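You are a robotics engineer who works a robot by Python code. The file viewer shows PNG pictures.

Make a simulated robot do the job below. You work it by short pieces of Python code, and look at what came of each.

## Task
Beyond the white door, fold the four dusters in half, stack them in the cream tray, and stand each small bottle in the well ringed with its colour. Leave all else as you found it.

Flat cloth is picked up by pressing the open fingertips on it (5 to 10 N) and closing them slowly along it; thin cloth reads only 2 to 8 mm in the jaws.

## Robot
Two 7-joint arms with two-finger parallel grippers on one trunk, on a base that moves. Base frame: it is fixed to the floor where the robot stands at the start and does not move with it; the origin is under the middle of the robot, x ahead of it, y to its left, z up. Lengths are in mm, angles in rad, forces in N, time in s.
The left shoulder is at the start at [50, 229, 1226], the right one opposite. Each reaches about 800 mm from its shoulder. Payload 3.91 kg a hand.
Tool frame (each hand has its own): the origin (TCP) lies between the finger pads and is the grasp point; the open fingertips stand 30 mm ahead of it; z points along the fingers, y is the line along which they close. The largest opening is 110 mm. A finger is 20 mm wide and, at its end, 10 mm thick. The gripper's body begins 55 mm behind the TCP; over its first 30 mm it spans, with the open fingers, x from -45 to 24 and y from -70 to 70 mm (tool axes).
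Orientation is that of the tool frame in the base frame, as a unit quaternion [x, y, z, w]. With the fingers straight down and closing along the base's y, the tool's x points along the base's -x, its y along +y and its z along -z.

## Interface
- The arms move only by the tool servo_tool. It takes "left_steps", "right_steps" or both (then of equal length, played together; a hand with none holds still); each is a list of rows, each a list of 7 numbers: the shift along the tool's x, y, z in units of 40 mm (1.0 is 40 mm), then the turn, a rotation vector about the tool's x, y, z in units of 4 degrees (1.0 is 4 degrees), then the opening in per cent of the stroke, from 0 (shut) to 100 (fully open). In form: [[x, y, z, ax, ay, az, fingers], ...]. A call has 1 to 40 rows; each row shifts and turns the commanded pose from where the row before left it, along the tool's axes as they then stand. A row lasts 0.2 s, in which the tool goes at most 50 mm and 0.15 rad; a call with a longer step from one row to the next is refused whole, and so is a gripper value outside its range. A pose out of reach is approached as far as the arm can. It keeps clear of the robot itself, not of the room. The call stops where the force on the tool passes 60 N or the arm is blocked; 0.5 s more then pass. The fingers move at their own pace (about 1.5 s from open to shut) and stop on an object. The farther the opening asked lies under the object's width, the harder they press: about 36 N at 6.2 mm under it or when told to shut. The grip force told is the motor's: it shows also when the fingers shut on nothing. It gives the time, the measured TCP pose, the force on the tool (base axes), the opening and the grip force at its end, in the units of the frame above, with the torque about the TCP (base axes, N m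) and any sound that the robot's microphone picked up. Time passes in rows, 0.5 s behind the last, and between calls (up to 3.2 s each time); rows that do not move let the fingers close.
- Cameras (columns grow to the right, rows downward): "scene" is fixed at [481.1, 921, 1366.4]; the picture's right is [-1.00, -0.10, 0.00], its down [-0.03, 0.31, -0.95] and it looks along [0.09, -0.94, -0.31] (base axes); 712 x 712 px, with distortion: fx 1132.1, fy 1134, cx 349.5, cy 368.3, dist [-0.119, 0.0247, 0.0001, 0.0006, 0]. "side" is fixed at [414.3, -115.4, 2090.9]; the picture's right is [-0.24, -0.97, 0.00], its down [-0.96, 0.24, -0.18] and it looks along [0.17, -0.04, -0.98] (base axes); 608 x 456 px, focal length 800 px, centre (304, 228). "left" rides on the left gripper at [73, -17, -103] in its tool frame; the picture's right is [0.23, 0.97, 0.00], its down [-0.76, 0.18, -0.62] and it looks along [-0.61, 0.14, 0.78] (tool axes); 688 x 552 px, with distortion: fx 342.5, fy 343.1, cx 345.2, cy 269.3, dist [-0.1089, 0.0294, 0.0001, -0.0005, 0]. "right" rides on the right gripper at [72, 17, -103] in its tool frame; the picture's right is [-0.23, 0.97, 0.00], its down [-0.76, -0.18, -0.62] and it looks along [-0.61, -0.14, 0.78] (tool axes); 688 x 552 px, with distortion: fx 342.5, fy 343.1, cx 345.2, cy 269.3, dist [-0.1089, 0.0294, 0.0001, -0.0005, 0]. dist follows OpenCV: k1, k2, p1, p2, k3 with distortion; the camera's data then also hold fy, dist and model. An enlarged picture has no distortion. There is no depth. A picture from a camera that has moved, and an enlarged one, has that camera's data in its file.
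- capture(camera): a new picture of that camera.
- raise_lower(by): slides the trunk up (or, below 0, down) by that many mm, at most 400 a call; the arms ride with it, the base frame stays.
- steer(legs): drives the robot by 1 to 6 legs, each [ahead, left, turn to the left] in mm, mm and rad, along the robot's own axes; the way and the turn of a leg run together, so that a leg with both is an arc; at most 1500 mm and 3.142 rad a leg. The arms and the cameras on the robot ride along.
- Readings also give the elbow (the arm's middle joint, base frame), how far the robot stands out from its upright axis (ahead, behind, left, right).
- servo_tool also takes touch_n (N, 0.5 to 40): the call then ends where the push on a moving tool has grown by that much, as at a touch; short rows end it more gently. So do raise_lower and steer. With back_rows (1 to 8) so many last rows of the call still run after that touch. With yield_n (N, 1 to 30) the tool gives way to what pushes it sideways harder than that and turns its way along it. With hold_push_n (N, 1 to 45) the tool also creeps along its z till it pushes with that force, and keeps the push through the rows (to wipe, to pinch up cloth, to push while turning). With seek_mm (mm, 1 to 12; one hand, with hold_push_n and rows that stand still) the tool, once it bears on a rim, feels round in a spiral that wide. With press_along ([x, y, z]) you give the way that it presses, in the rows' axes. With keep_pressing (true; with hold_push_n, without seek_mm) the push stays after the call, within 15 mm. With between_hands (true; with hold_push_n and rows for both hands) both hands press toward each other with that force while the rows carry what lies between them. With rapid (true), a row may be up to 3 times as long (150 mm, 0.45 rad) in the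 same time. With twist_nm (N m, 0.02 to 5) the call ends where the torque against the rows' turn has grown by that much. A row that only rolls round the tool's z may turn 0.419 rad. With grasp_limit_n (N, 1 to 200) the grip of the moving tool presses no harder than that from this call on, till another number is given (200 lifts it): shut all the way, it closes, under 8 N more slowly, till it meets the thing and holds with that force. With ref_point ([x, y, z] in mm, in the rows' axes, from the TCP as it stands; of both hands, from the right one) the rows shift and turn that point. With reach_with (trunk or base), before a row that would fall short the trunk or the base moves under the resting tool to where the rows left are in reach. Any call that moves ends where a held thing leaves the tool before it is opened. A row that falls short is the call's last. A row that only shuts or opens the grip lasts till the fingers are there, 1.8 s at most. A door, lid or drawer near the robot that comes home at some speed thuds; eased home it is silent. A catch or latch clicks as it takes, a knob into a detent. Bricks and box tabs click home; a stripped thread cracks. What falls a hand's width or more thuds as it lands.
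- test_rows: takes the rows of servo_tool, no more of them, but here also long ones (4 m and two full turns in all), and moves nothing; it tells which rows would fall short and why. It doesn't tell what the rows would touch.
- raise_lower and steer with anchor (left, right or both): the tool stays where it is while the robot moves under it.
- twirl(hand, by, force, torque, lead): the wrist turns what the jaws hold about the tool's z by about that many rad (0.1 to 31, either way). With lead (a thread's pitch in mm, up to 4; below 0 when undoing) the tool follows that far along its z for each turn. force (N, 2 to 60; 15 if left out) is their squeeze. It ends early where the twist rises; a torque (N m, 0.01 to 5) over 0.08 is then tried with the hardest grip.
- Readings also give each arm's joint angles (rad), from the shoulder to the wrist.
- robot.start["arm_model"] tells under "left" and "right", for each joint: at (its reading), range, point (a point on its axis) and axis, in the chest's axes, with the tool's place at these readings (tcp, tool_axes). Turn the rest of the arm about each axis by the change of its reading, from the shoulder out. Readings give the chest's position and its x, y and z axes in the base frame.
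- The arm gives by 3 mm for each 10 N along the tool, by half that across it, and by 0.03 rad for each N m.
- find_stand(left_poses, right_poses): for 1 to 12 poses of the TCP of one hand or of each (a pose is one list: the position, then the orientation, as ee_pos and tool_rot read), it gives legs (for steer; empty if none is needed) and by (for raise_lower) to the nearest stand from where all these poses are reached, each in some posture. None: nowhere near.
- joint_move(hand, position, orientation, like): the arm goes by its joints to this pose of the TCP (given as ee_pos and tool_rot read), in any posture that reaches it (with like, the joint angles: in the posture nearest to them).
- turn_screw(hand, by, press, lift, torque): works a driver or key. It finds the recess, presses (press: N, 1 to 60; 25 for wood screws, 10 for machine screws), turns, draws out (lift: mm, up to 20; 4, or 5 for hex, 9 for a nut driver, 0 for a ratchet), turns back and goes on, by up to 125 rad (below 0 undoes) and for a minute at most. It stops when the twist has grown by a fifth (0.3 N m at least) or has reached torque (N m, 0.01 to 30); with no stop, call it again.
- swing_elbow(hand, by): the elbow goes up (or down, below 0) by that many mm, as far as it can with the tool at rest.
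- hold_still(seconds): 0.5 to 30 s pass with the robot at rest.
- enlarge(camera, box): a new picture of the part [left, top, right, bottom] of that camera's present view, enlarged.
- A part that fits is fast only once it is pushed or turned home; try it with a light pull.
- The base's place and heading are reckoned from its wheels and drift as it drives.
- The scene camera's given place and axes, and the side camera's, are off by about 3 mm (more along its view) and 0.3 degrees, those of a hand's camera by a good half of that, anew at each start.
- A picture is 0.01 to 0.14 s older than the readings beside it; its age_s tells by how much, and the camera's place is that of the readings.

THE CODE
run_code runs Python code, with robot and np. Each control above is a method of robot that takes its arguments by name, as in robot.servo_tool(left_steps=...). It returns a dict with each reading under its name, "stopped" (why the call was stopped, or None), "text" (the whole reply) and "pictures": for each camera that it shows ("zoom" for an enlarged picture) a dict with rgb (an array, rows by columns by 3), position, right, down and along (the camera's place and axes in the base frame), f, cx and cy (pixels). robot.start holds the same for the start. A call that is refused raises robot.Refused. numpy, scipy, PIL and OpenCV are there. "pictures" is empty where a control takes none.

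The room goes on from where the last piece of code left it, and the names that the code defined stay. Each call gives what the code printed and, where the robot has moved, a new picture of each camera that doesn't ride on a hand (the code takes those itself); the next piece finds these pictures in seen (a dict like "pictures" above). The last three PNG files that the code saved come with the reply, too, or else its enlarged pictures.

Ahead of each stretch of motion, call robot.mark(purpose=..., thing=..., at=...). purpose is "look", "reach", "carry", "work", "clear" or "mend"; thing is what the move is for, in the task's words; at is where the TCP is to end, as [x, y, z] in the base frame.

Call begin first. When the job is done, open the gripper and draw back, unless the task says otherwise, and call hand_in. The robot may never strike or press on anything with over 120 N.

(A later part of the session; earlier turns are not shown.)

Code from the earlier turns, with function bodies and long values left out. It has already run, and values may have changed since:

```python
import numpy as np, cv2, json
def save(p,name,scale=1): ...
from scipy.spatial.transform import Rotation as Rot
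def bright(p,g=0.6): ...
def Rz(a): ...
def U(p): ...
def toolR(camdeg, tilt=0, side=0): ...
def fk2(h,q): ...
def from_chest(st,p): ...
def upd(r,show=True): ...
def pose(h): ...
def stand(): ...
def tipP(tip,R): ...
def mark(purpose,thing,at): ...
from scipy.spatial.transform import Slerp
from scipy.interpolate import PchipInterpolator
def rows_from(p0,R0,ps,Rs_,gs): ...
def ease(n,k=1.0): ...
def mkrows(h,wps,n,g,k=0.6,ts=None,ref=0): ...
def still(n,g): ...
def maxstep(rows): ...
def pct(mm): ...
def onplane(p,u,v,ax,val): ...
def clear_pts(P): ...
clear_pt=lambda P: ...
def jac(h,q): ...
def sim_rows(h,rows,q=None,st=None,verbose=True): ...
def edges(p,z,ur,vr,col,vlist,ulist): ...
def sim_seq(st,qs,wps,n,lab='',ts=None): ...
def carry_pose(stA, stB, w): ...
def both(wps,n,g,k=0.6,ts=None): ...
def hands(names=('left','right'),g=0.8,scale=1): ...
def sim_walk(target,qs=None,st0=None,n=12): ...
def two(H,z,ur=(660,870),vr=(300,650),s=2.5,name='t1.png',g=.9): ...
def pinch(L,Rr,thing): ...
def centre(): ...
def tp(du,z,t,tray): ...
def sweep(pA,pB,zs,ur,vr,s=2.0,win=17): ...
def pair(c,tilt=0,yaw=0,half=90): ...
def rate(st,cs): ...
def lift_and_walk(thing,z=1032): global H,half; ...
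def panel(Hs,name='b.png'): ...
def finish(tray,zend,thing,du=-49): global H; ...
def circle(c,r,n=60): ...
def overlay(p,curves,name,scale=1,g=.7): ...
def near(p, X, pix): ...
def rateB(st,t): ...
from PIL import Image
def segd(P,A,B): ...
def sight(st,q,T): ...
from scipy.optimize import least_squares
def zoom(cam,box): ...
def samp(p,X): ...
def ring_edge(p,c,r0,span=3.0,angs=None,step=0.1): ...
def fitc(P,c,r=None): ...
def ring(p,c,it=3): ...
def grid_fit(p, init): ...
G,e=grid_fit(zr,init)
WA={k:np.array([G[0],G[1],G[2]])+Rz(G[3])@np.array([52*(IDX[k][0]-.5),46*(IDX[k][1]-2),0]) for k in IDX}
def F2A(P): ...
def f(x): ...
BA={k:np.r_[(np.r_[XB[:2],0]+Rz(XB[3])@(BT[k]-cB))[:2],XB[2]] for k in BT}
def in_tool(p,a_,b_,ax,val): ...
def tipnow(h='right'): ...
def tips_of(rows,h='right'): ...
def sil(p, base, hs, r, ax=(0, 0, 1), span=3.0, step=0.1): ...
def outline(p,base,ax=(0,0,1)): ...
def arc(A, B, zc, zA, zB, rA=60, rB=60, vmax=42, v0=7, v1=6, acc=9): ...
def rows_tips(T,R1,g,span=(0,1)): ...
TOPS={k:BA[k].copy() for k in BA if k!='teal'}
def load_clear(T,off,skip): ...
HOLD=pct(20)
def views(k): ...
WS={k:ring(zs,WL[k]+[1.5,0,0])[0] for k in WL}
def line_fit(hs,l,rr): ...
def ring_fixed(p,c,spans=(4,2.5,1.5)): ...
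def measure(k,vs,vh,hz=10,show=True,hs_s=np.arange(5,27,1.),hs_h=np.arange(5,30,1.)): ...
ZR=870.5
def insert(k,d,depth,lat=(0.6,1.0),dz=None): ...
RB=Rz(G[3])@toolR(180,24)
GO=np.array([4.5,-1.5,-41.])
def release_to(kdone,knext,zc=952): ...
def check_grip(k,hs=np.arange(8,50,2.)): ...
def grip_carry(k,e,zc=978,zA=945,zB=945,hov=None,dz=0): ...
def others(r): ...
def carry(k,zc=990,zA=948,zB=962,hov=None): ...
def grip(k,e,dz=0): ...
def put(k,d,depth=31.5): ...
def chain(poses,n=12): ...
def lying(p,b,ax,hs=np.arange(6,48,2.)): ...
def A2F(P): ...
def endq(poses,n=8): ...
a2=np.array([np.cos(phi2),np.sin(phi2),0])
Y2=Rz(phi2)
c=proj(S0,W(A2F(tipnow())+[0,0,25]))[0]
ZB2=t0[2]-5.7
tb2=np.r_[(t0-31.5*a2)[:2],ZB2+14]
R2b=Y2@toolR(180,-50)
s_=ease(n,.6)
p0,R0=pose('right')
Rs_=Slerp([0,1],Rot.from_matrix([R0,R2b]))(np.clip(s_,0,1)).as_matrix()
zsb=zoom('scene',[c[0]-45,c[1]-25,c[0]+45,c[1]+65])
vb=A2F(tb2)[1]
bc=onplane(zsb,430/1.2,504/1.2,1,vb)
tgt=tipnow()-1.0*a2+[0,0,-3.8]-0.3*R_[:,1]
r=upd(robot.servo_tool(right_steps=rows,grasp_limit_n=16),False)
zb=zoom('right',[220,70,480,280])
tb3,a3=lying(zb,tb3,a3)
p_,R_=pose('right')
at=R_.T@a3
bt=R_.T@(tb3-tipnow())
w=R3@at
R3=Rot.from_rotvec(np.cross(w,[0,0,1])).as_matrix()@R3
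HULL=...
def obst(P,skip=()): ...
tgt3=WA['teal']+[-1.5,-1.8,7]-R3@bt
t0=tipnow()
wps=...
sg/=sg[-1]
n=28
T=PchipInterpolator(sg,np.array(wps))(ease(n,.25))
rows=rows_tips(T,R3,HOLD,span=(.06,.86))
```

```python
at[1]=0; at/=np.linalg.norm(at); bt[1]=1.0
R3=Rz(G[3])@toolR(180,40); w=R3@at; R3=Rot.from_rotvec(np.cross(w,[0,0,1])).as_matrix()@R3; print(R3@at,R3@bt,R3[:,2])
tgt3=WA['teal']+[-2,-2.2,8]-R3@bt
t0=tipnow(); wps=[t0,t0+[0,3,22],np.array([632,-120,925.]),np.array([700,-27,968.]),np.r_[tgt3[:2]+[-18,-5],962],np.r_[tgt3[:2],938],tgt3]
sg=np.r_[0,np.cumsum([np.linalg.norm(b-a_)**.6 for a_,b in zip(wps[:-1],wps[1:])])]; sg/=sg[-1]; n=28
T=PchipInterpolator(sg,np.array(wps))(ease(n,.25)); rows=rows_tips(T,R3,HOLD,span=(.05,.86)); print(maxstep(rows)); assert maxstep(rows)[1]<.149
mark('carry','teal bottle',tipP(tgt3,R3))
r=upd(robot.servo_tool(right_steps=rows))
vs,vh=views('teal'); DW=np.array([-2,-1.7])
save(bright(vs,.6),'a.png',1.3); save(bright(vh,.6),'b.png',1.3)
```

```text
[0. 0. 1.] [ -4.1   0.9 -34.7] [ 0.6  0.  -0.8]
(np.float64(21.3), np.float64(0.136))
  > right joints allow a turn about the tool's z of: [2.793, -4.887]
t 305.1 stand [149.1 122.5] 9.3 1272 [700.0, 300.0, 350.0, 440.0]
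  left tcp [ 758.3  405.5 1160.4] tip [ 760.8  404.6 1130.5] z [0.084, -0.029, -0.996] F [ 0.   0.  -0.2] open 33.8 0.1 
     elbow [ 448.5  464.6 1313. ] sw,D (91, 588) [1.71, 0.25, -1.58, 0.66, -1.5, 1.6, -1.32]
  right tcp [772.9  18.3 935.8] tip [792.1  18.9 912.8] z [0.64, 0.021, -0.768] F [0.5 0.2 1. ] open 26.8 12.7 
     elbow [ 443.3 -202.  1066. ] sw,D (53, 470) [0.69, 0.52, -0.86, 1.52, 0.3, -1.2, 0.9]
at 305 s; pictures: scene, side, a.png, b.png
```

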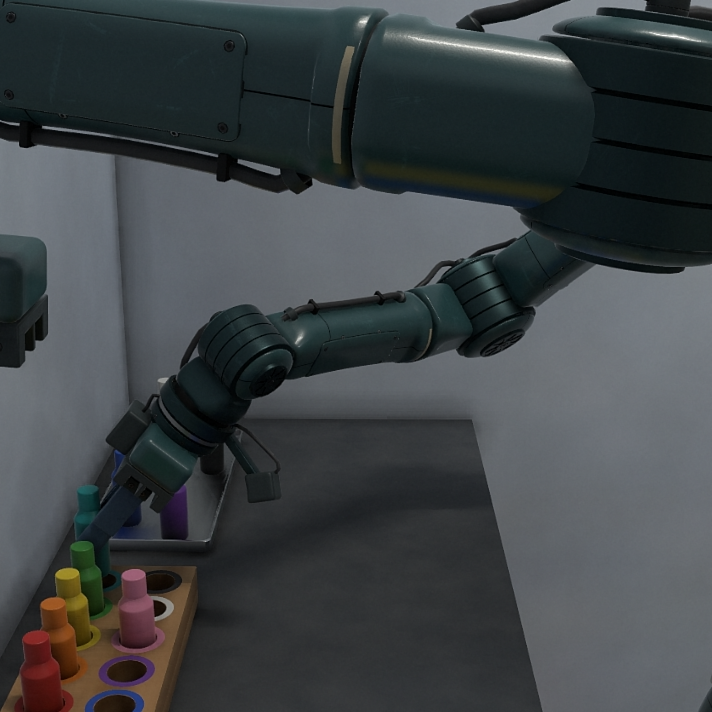

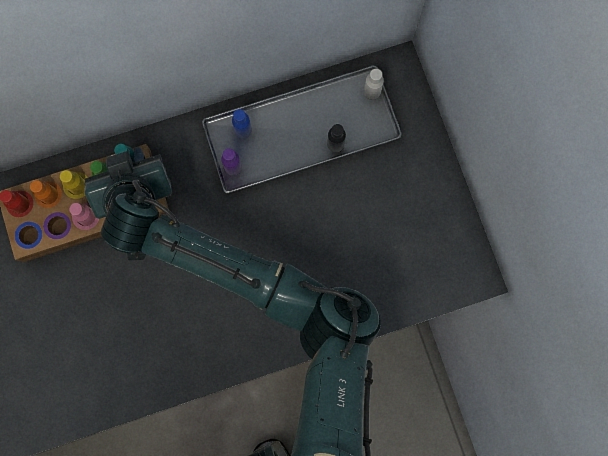

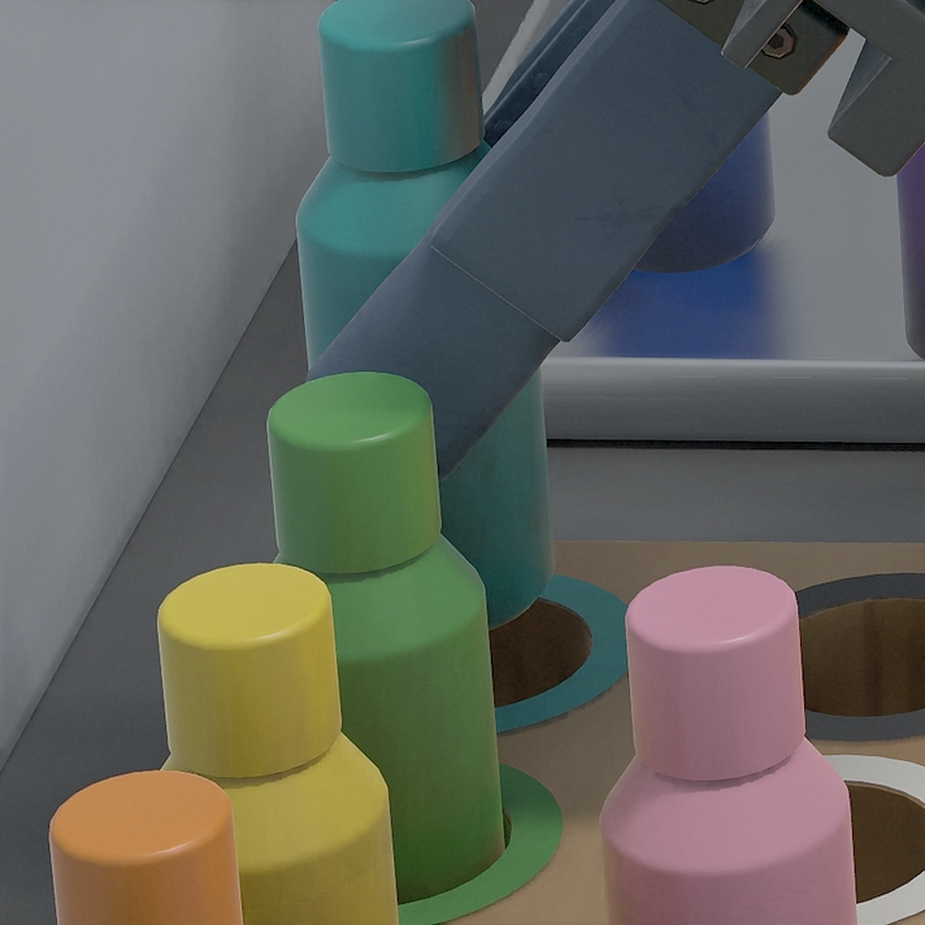

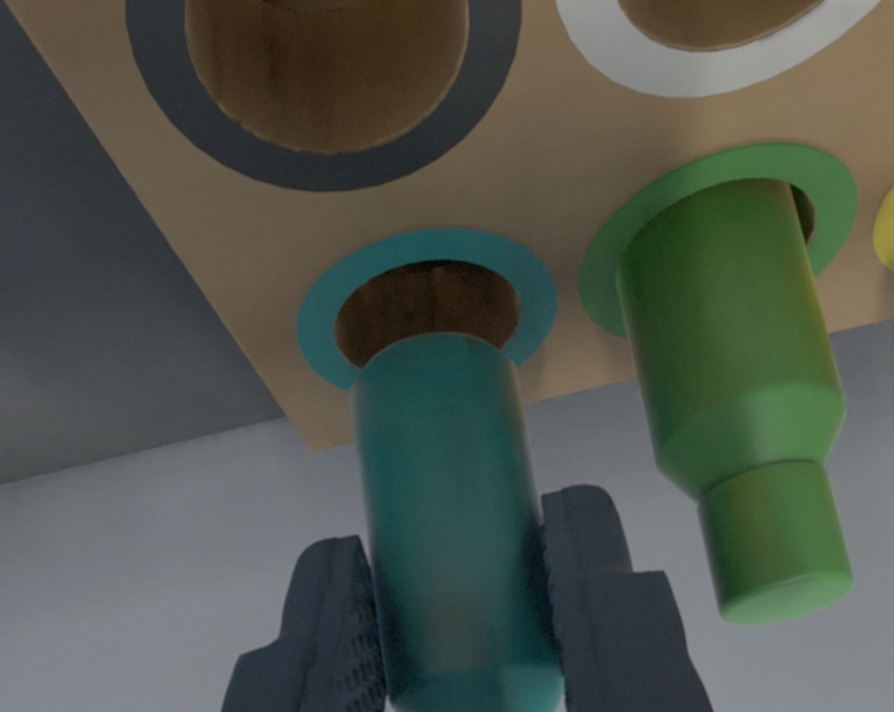

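```python
def fit_edges(p,c,hz,segs,start=0.):
    # segs: (heights, radius, sides); sideways offset of the foot and lean, from the visible edges only
    b=c+[0,0,hz]; n=sil(p,b,[10,20],14)[2]; x=np.array([start,0.])
    for sp in(4.5,2,1.0):
        ax=np.array([0,0,1.])+n*x[1]; ax/=np.linalg.norm(ax); Hs=[];M=[]
        for hs,r_,sides in segs:
            hs=np.array(hs,float); l,rr,_=sil(p,b+n*x[0],hs,r_,ax=ax,span=sp)
            if 'l' in sides: Hs+=list(hs); M+=list(l)
            if 'r' in sides: Hs+=list(hs); M+=list(-rr)
        Hs=np.array(Hs);M=np.array(M); ok=np.isfinite(M)
        s=least_squares(lambda y:np.r_[y[0]+y[1]*Hs[ok]-M[ok]],[np.median(M[ok]),0],loss='cauchy',f_scale=.2); x=x+s.x
    print('   off',round(x[0],2),'lean',round(np.degrees(x[1]),2),'res',round(np.median(abs(s.fun)),2),'inliers',round(np.mean(abs(s.fun)<.4),2)); return x,n
def measure2(k,vs,vh,segs_s,hz=10,segs_h=None):
    cs=WS[k]; ch,e=ring_fixed(vh,np.r_[WA[k][:2]+DW,ZR])
    xs,ns=fit_edges(vs,cs,hz,segs_s); xh,nh=fit_edges(vh,ch,hz,segs_h or [(np.arange(5,28,1.),13.8,'lr')])
    A=[Rz(G[3])[:2,:2]@ns[:2],nh[:2]]; d=np.linalg.solve(A,[xs[0],xh[0]]); lean=np.linalg.solve(A,[xs[1],xh[1]])
    print(k,'bottom - well',np.round(d,2).tolist(),'lean',np.round(np.degrees(lean),2).tolist(),'ring in hand frame',np.round(ch-WA[k],2).tolist(),round(e,2))
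    ax=np.r_[lean,1]; ax/=np.linalg.norm(ax); ims=[]
    for p,c,dd in((vs,cs,Rz(-G[3])[:2,:2]@d),(vh,ch,d)):
        ims.append(np.array(overlay(p,[(circle(c,21.4),'white'),(outline(p,c+np.r_[dd,hz],ax),'red')],None,scale=780/p['rgb'].shape[0],g=.6)))
    h=min(i.shape[0] for i in ims); Image.fromarray(np.hstack([i[:h] for i in ims])).save('m.png')
    return d,lean,ch
d,lean,ch=measure2('teal',vs,vh,[(np.arange(4,26,1.),14.1,'r'),(np.arange(40,52,1.),14.1,'l'),(np.arange(64,75,1.),9.35,'lr')],hz=11)
```

```text
off 3.07 lean -0.63 res 0.1 inliers 0.95
   off -1.61 lean 0.52 res 0.35 inliers 0.5
teal bottom - well [3.78, -1.93] lean [-0.83, 0.59] ring in hand frame [-2.52, -0.85, -1.03] 0.18
at 305 s; pictures: m.png
```

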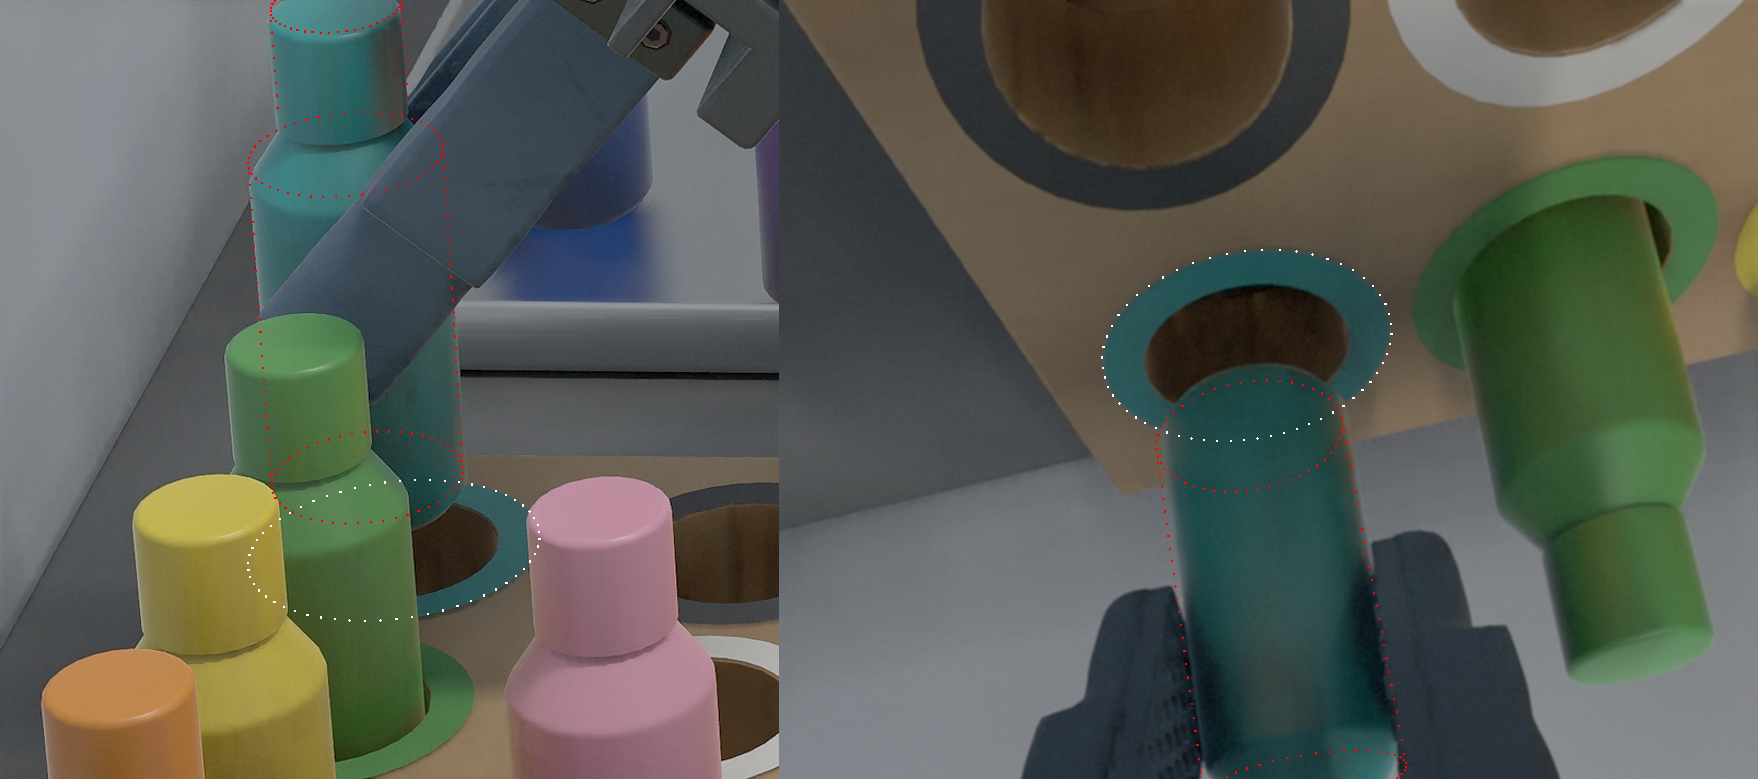

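```python
def hand_off(vh,ch,d0,hz,hs=np.arange(5,28,1.)):
    b=ch+np.r_[d0,hz]
    for sp in(2.5,1.5):
        l,rr,n=sil(vh,b,hs,13.8,span=sp); x,wd,fr=line_fit(hs,l,rr); b=b+n*(x[0]+x[1]*hs.mean())
    print('   hand',round((b-ch)@n,2),'lean',round(np.degrees(x[1]),2),'dr',round(wd,2),'used',round(fr,2)); return (b-ch)@n,n
oh,nh=hand_off(vh,ch,d,9)
ns=sil(vs,WS['teal'],[10,20],14)[2]; d=np.linalg.solve([Rz(G[3])[:2,:2]@ns[:2],nh[:2]],[3.0,oh]); print(d)
assert -2.2<d[1]<-0.6
put('teal',d,30.0)
save(bright(zoom('right',[230,20,450,260]),.6),'b.png',1.2)
```

```text
hand -0.81 lean -0.39 dr -0.3 used 0.74
[ 3.5 -1.1]
stopped None went [ -3.4   0.9 -29.5] tip [788.7  19.8 883.3] F [0.2 0.5 1. ] open 26.8 t 307.8
at 308 s; pictures: scene, side, a.png, b.png
```

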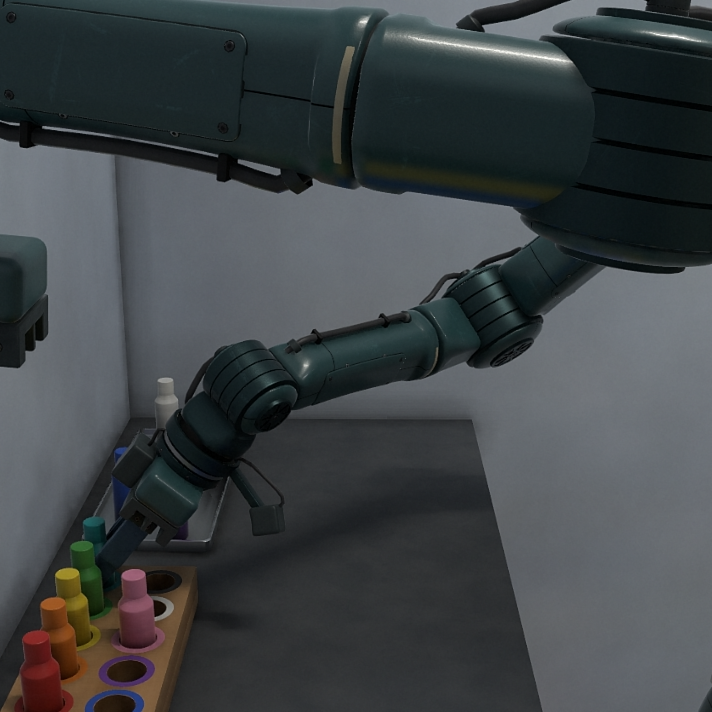

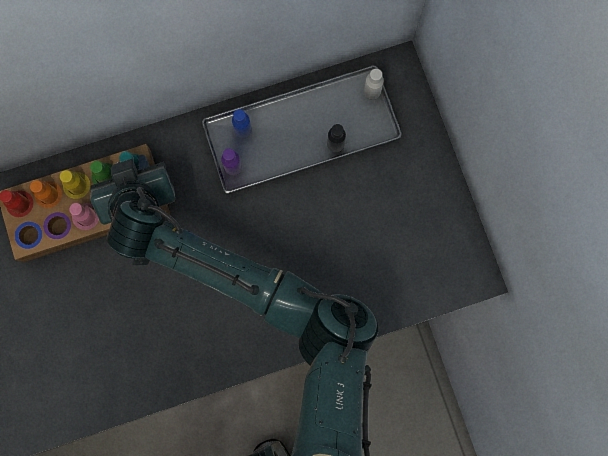

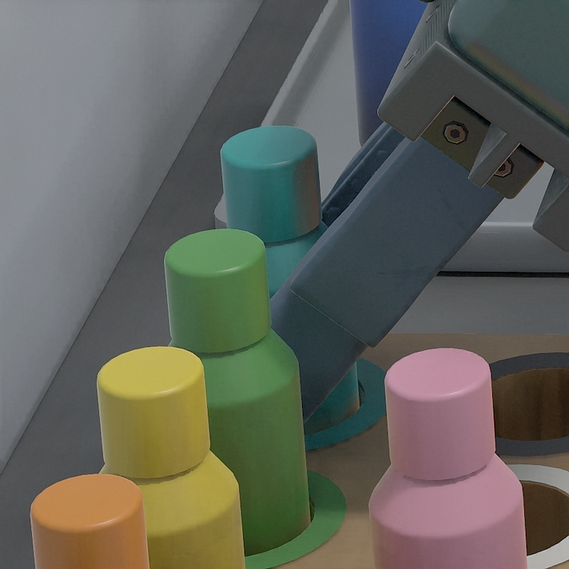

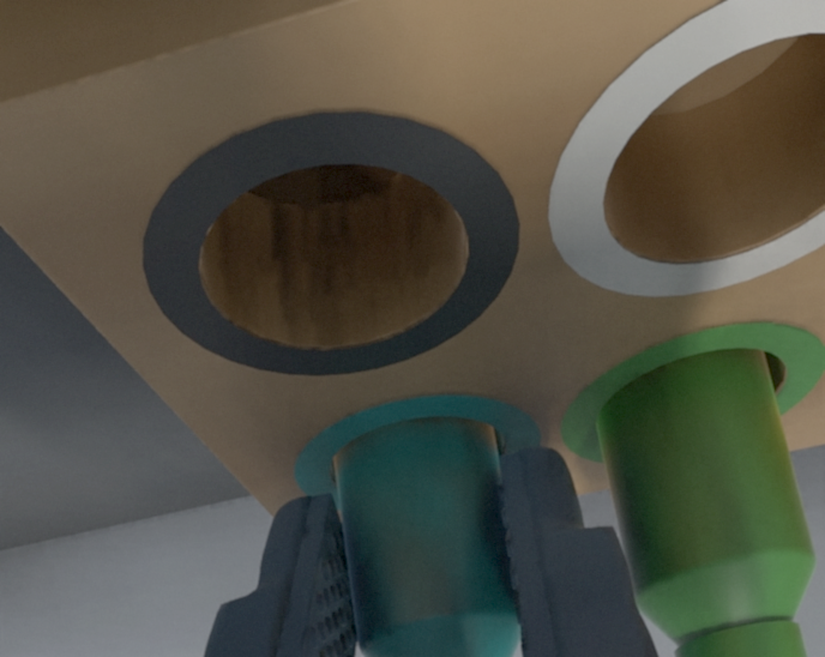

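```python
vs,_=views('teal')
print('cap heights',[round(onplane(vs,a_/.8,b_/.8,1,WS[k][1])[2]-WS[k][2],1) for k,a_,b_ in(('teal',269,148),('green',215,251),('yellow',150,371),('pink',437,372))])
def release_to(kdone,knext,zc=957,op=36,zA=934):
    TOPS[kdone]=WA[kdone]+[0,0,58]
    t0=tipnow(); R0=pose('right')[1]; tgt=BA[knext]+GO
    T=arc(t0,tgt,zc,zA,928,rA=50,rB=45,v1=7); n=len(T)
    g=[pct(op) if (i<n/2 and T[i][2]<942) else pct(42) for i in range(n)]
    rows=rows_tips(T,RB,g,span=(.22,.72)); sim_rows('right',rows); assert maxstep(rows)[1]<.149
    mark('clear',kdone+' bottle',tipP(t0,R0))
    upd(robot.servo_tool(right_steps=still(1,pct(op))),False)
    mark('reach',knext+' bottle',tipP(tgt,RB))
    r=upd(robot.servo_tool(right_steps=rows),False)
    print('stopped',r['stopped'],'tip',tipnow(),'aim',tgt,'F',U(r['right_wrist_force']),'open',r['right_opening'],'t',r['time_s'],'elbow',U(r['right_elbow'])); others(r)
GO=np.array([4.8,-1.0,-41.])
release_to('teal','black',zc=962,op=34,zA=938)
e=check_grip('black')
```

```text
cap heights [np.float64(57.3), np.float64(58.2), np.float64(57.7), np.float64(57.9)]
sim right [0.44, 1.09, -0.58, 1.34, 1.07, -0.98, 0.22] E [ 358.  -348.4 1140. ] min clear 73 min margin 0.7 D 502
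stopped None tip [ 738.7 -300.4  877.2] aim [ 740.2 -300.6  877.2] F [ 0.4 -0.   0.7] open 41.8 t 312.0 elbow [ 358.1 -349.6 1142. ]
black axis in tool [-0.4  0.5 20.9] off centre -0.5 cap check 0.2 used 1.0 dr 0.2 tip - cap [  3.4  -0.4 -41. ]
at 312 s; pictures: scene, side, m.png
```

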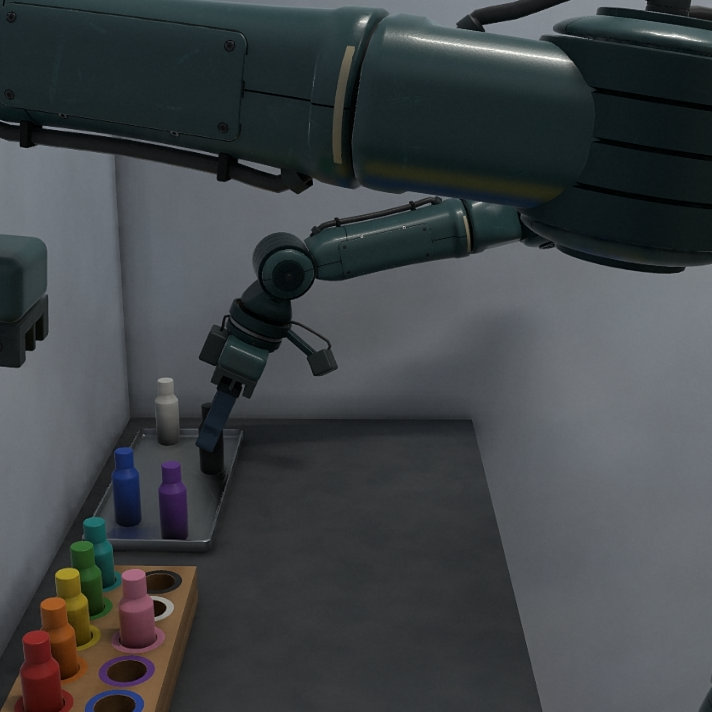

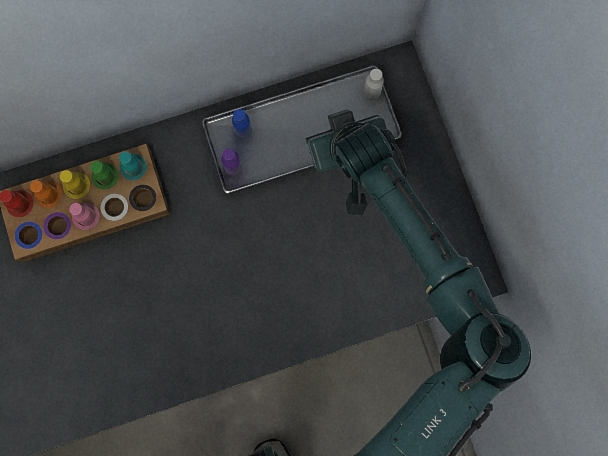

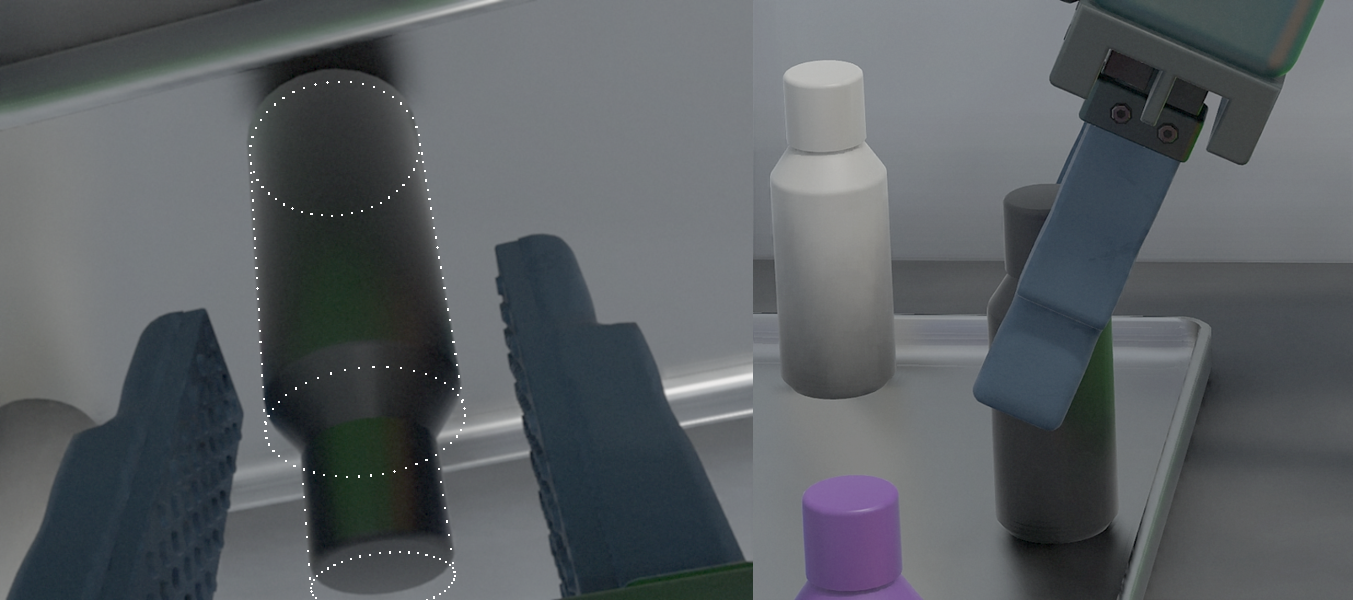

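```python
grip('black',e); carry('black',zc=980,zA=925,zB=935,hov=np.array([1.5,-1.8,47.5]))
vs,vh=views('black'); DW=np.array([-2.4,-0.8])
d,lean,ch=measure2('black',vs,vh,[(np.arange(4,26,1.),14.1,'r'),(np.arange(16,28,1.),14.1,'l'),(np.arange(64,75,1.),9.35,'l')],hz=10)
print(hand_off(vh,ch,d,10))
```

```text
grip 26.8 12.9 [0.2 0.2 1. ]
rows 15 load clear (np.float64(24.3), 'purple') up 0
sim right [0.76, 0.55, -0.88, 1.6, 0.58, -1.46, 0.87] E [ 453.7 -211.6 1084. ] min clear 69 min margin 0.44 D 454
stopped None tip [740.6  18.9 919.4] aim [739.4  18.1 919. ] F [0.5 0.1 0.7] open 26.8 t 316.7 elbow [ 454.7 -208.9 1083.9]
   off -0.04 lean 0.32 res 0.0 inliers 0.8
   off 0.3 lean 0.21 res 0.1 inliers 0.85
black bottom - well [-0.12, 0.32] lean [0.29, 0.18] ring in hand frame [-2.52, -0.77, -1.03] 0.19
   hand 0.36 lean 1.08 dr 0.1 used 0.65
(np.float64(0.36324195093245576), array([0.1, 1. , 0. ]))
at 317 s; pictures: scene, side, m.png
```

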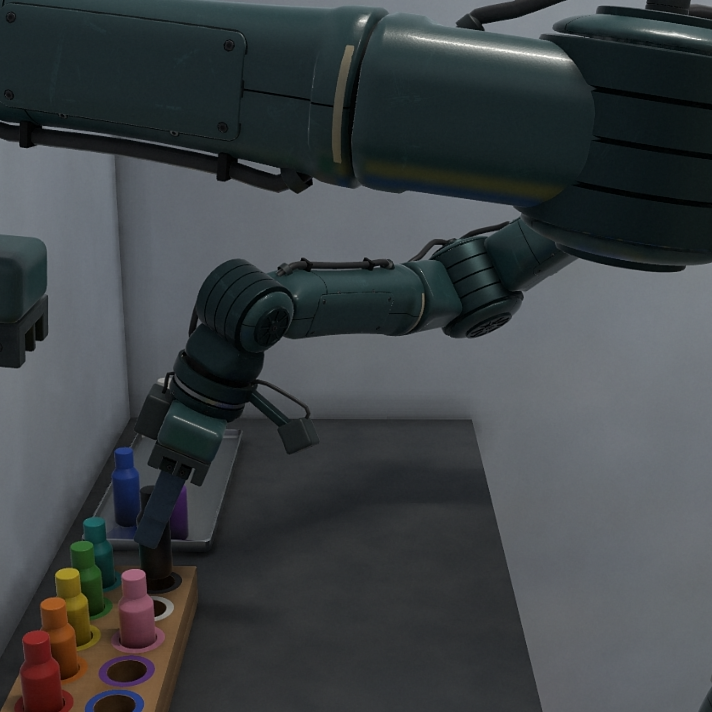

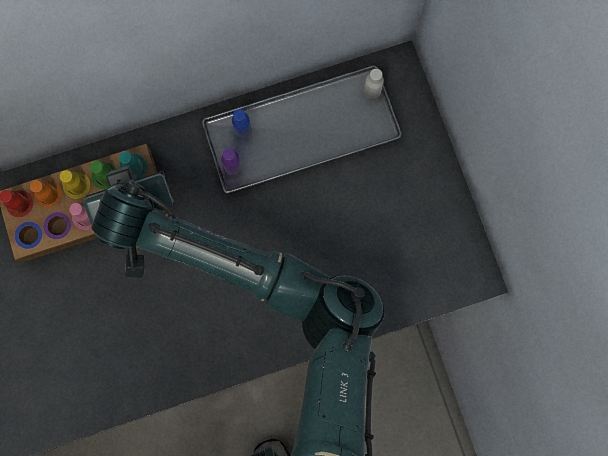

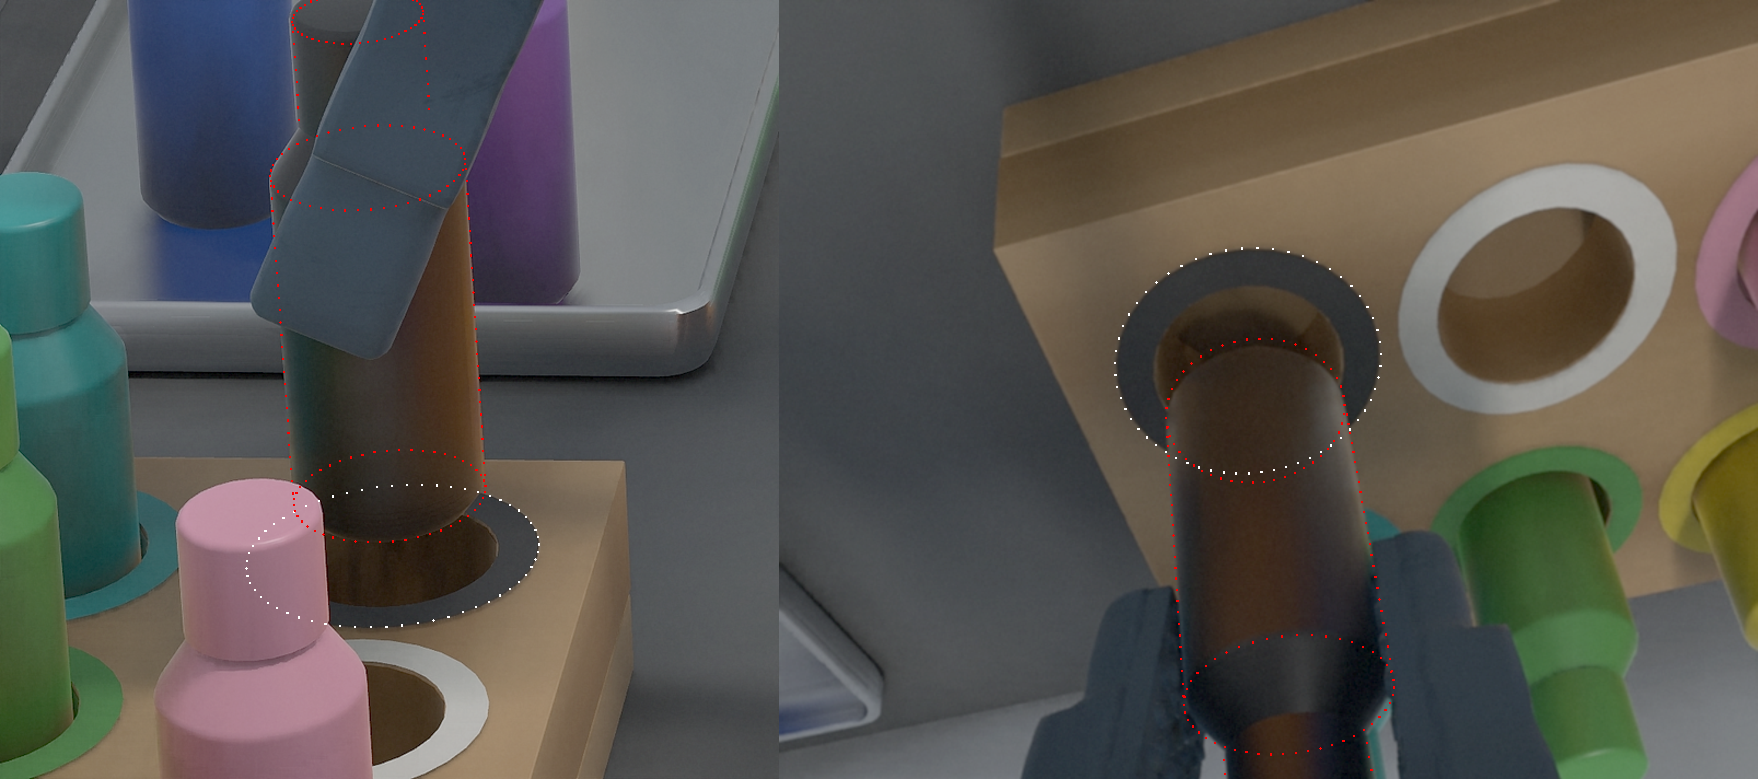

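```python
put('black',d,32)
T=arc(tipnow(),BA['white']+GO,957,934,928,rA=50,rB=45); q=sim_rows('right',rows_tips(T,RB,40)); E_=from_chest(stand(),fk2('right',q)[3]); assert E_[1]>-385
GO=np.array([4.3,-1.8,-41.5])
release_to('black','white')
e=check_grip('white')
```

```text
stopped None went [ -0.8  -0.5 -31. ] tip [739.8  18.3 888.4] F [-0.1 -0.2  3.1] open 26.8 t 319.4
sim right [0.83, 0.85, -0.58, 0.6, 1.14, -1.0, -0.35] E [ 437.7 -291.1 1141.9] min clear 47 min margin 0.48 D 594
sim right [0.83, 0.85, -0.58, 0.59, 1.15, -0.99, -0.36] E [ 437.6 -291.3 1141.8] min clear 46 min margin 0.48 D 594
stopped None tip [ 805.  -384.   875.2] aim [ 806.2 -383.8  876.7] F [0.1 0.3 1.2] open 41.8 t 324.1 elbow [ 439.3 -288.  1138.9]
white axis in tool [-1.  -0.9 19. ] off centre -1.88 cap check 0.33 used 0.81 dr 0.15 tip - cap [  3.4   1.  -42.9]
at 324 s; pictures: scene, side, a.png, m.png
```

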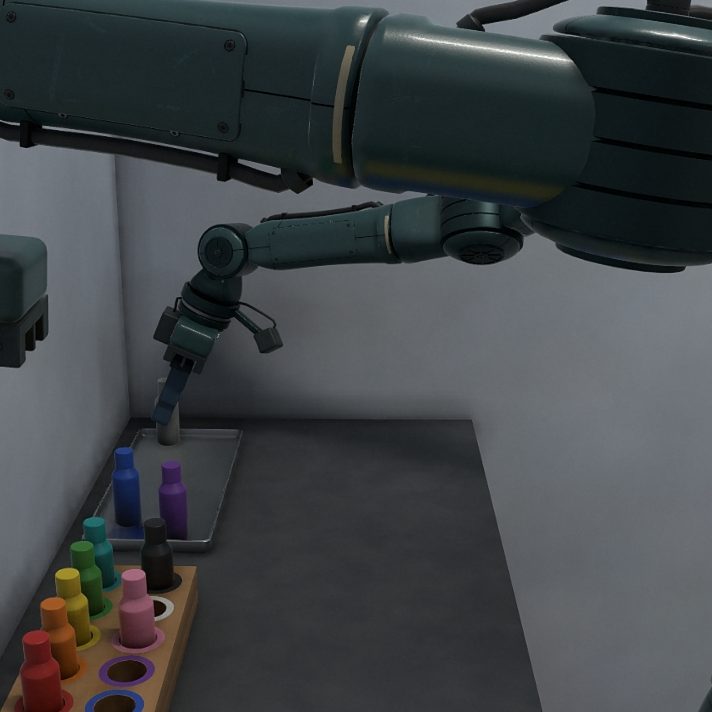

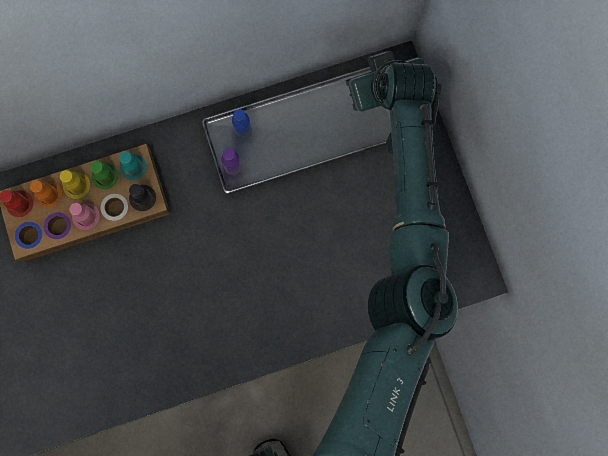

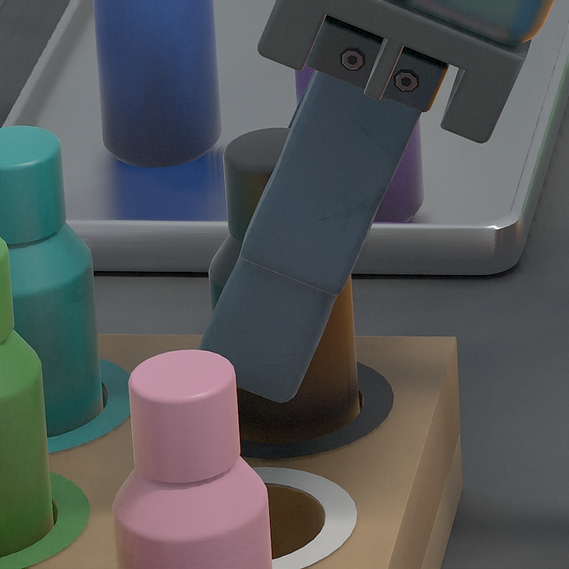

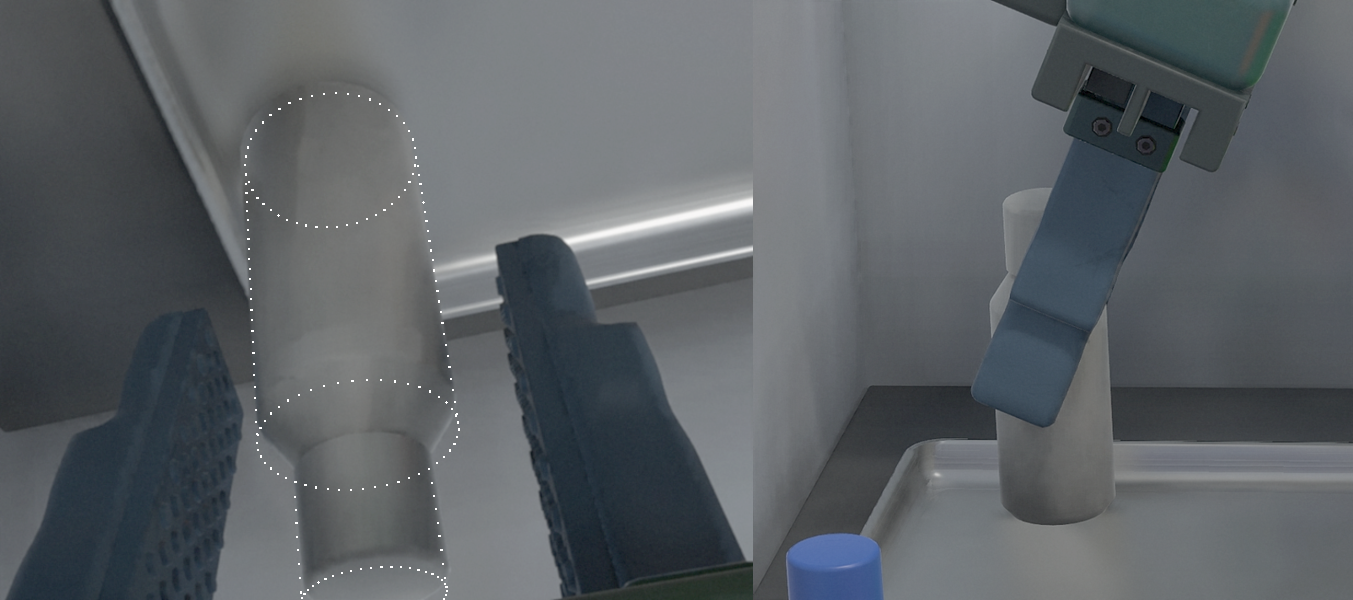

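```python
grip('white',e*0.9); carry('white',zA=915,hov=np.array([1.8,-1.9,47.0]))
vs,vh=views('white'); DW=np.array([-1.7,-0.8])
d,lean,ch=measure2('white',vs,vh,[(np.arange(4,34,1.),14.1,'r'),(np.arange(47,53,1.),14.1,'l'),(np.arange(64,75,1.),9.35,'l')],hz=10)
print(hand_off(vh,ch,d,10))
```

```text
grip 26.8 12.0 [0.8 0.2 0.5]
rows 20 load clear (np.float64(13.3), 'black') up 0
sim right [0.79, 0.43, -0.91, 1.53, 0.52, -1.49, 0.91] E [ 464.6 -175.3 1078.6] min clear 44 min margin 0.37 D 467
stopped None tip [737.7  64.  920. ] aim [738.4  64.  918.5] F [0.4 0.3 0.6] open 26.8 t 330.0 elbow [ 468.5 -177.9 1083. ]
   off -2.48 lean -0.05 res 0.0 inliers 1.0
   off 0.1 lean -0.56 res 0.43 inliers 0.5
white bottom - well [-2.65, 0.38] lean [0.09, -0.58] ring in hand frame [-1.82, -0.87, -1.03] 0.1
   hand -0.5 lean -0.61 dr 0.2 used 0.91
(np.float64(-0.4985819632575721), array([0.1, 1. , 0. ]))
at 330 s; pictures: scene, side, m.png
```

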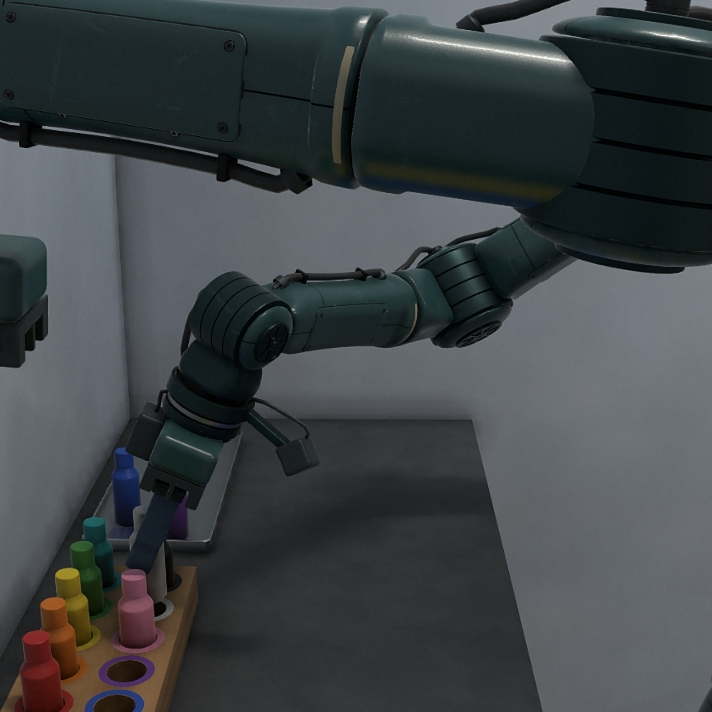

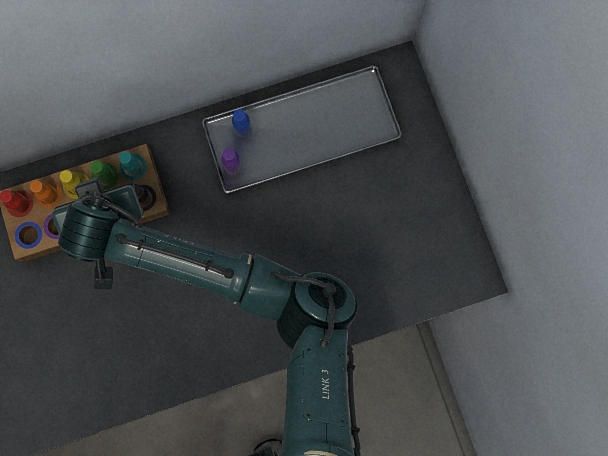

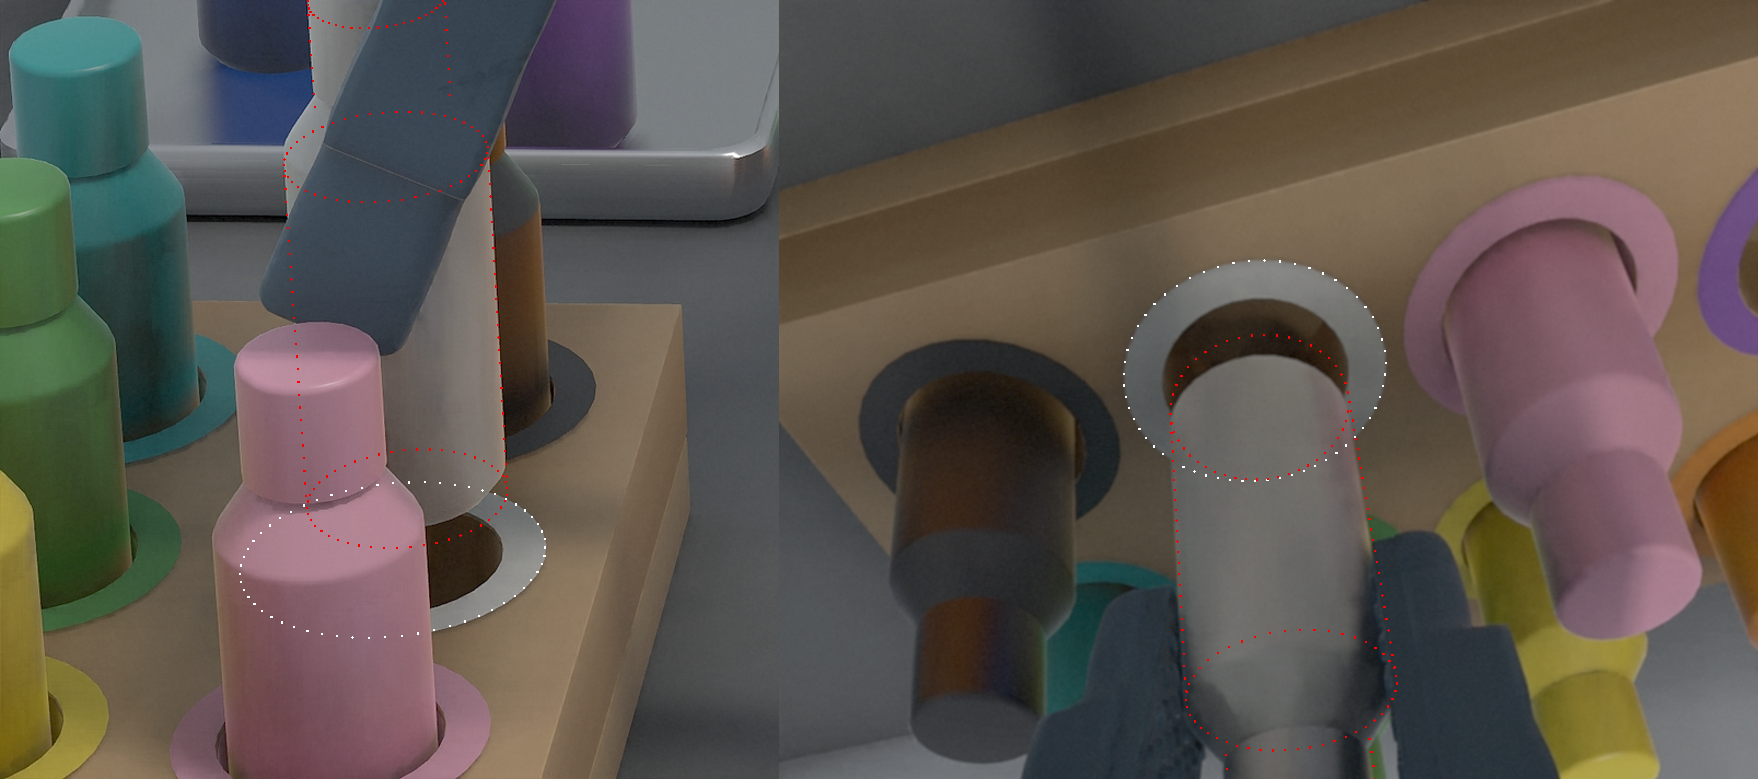

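```python
put('white',np.array([-2.5,-0.2]),34.8)
GO=np.array([4.8,-0.6,-41.])
release_to('white','purple',op=34,zA=936)
e=check_grip('purple')
```

```text
stopped None went [  2.9  -0.2 -33.9] tip [740.6  63.7 886.1] F [-0.  -0.1  2.8] open 26.8 t 332.8
sim right [0.61, 0.84, -0.77, 1.52, 0.75, -1.18, 0.63] E [ 404.7 -292.5 1102.3] min clear 132 min margin 0.46 D 469
stopped None tip [ 750.5 -132.6  876.5] aim [ 750.7 -132.2  877.2] F [ 0.4 -0.   0.4] open 41.8 t 336.5 elbow [ 407.  -292.5 1104. ]
purple axis in tool [ 0.3  2.7 19.9] off centre 1.73 cap check 0.3 used 1.0 dr -0.05 tip - cap [  4.4  -2.6 -41.6]
at 336 s; pictures: scene, side, a.png, m.png
```

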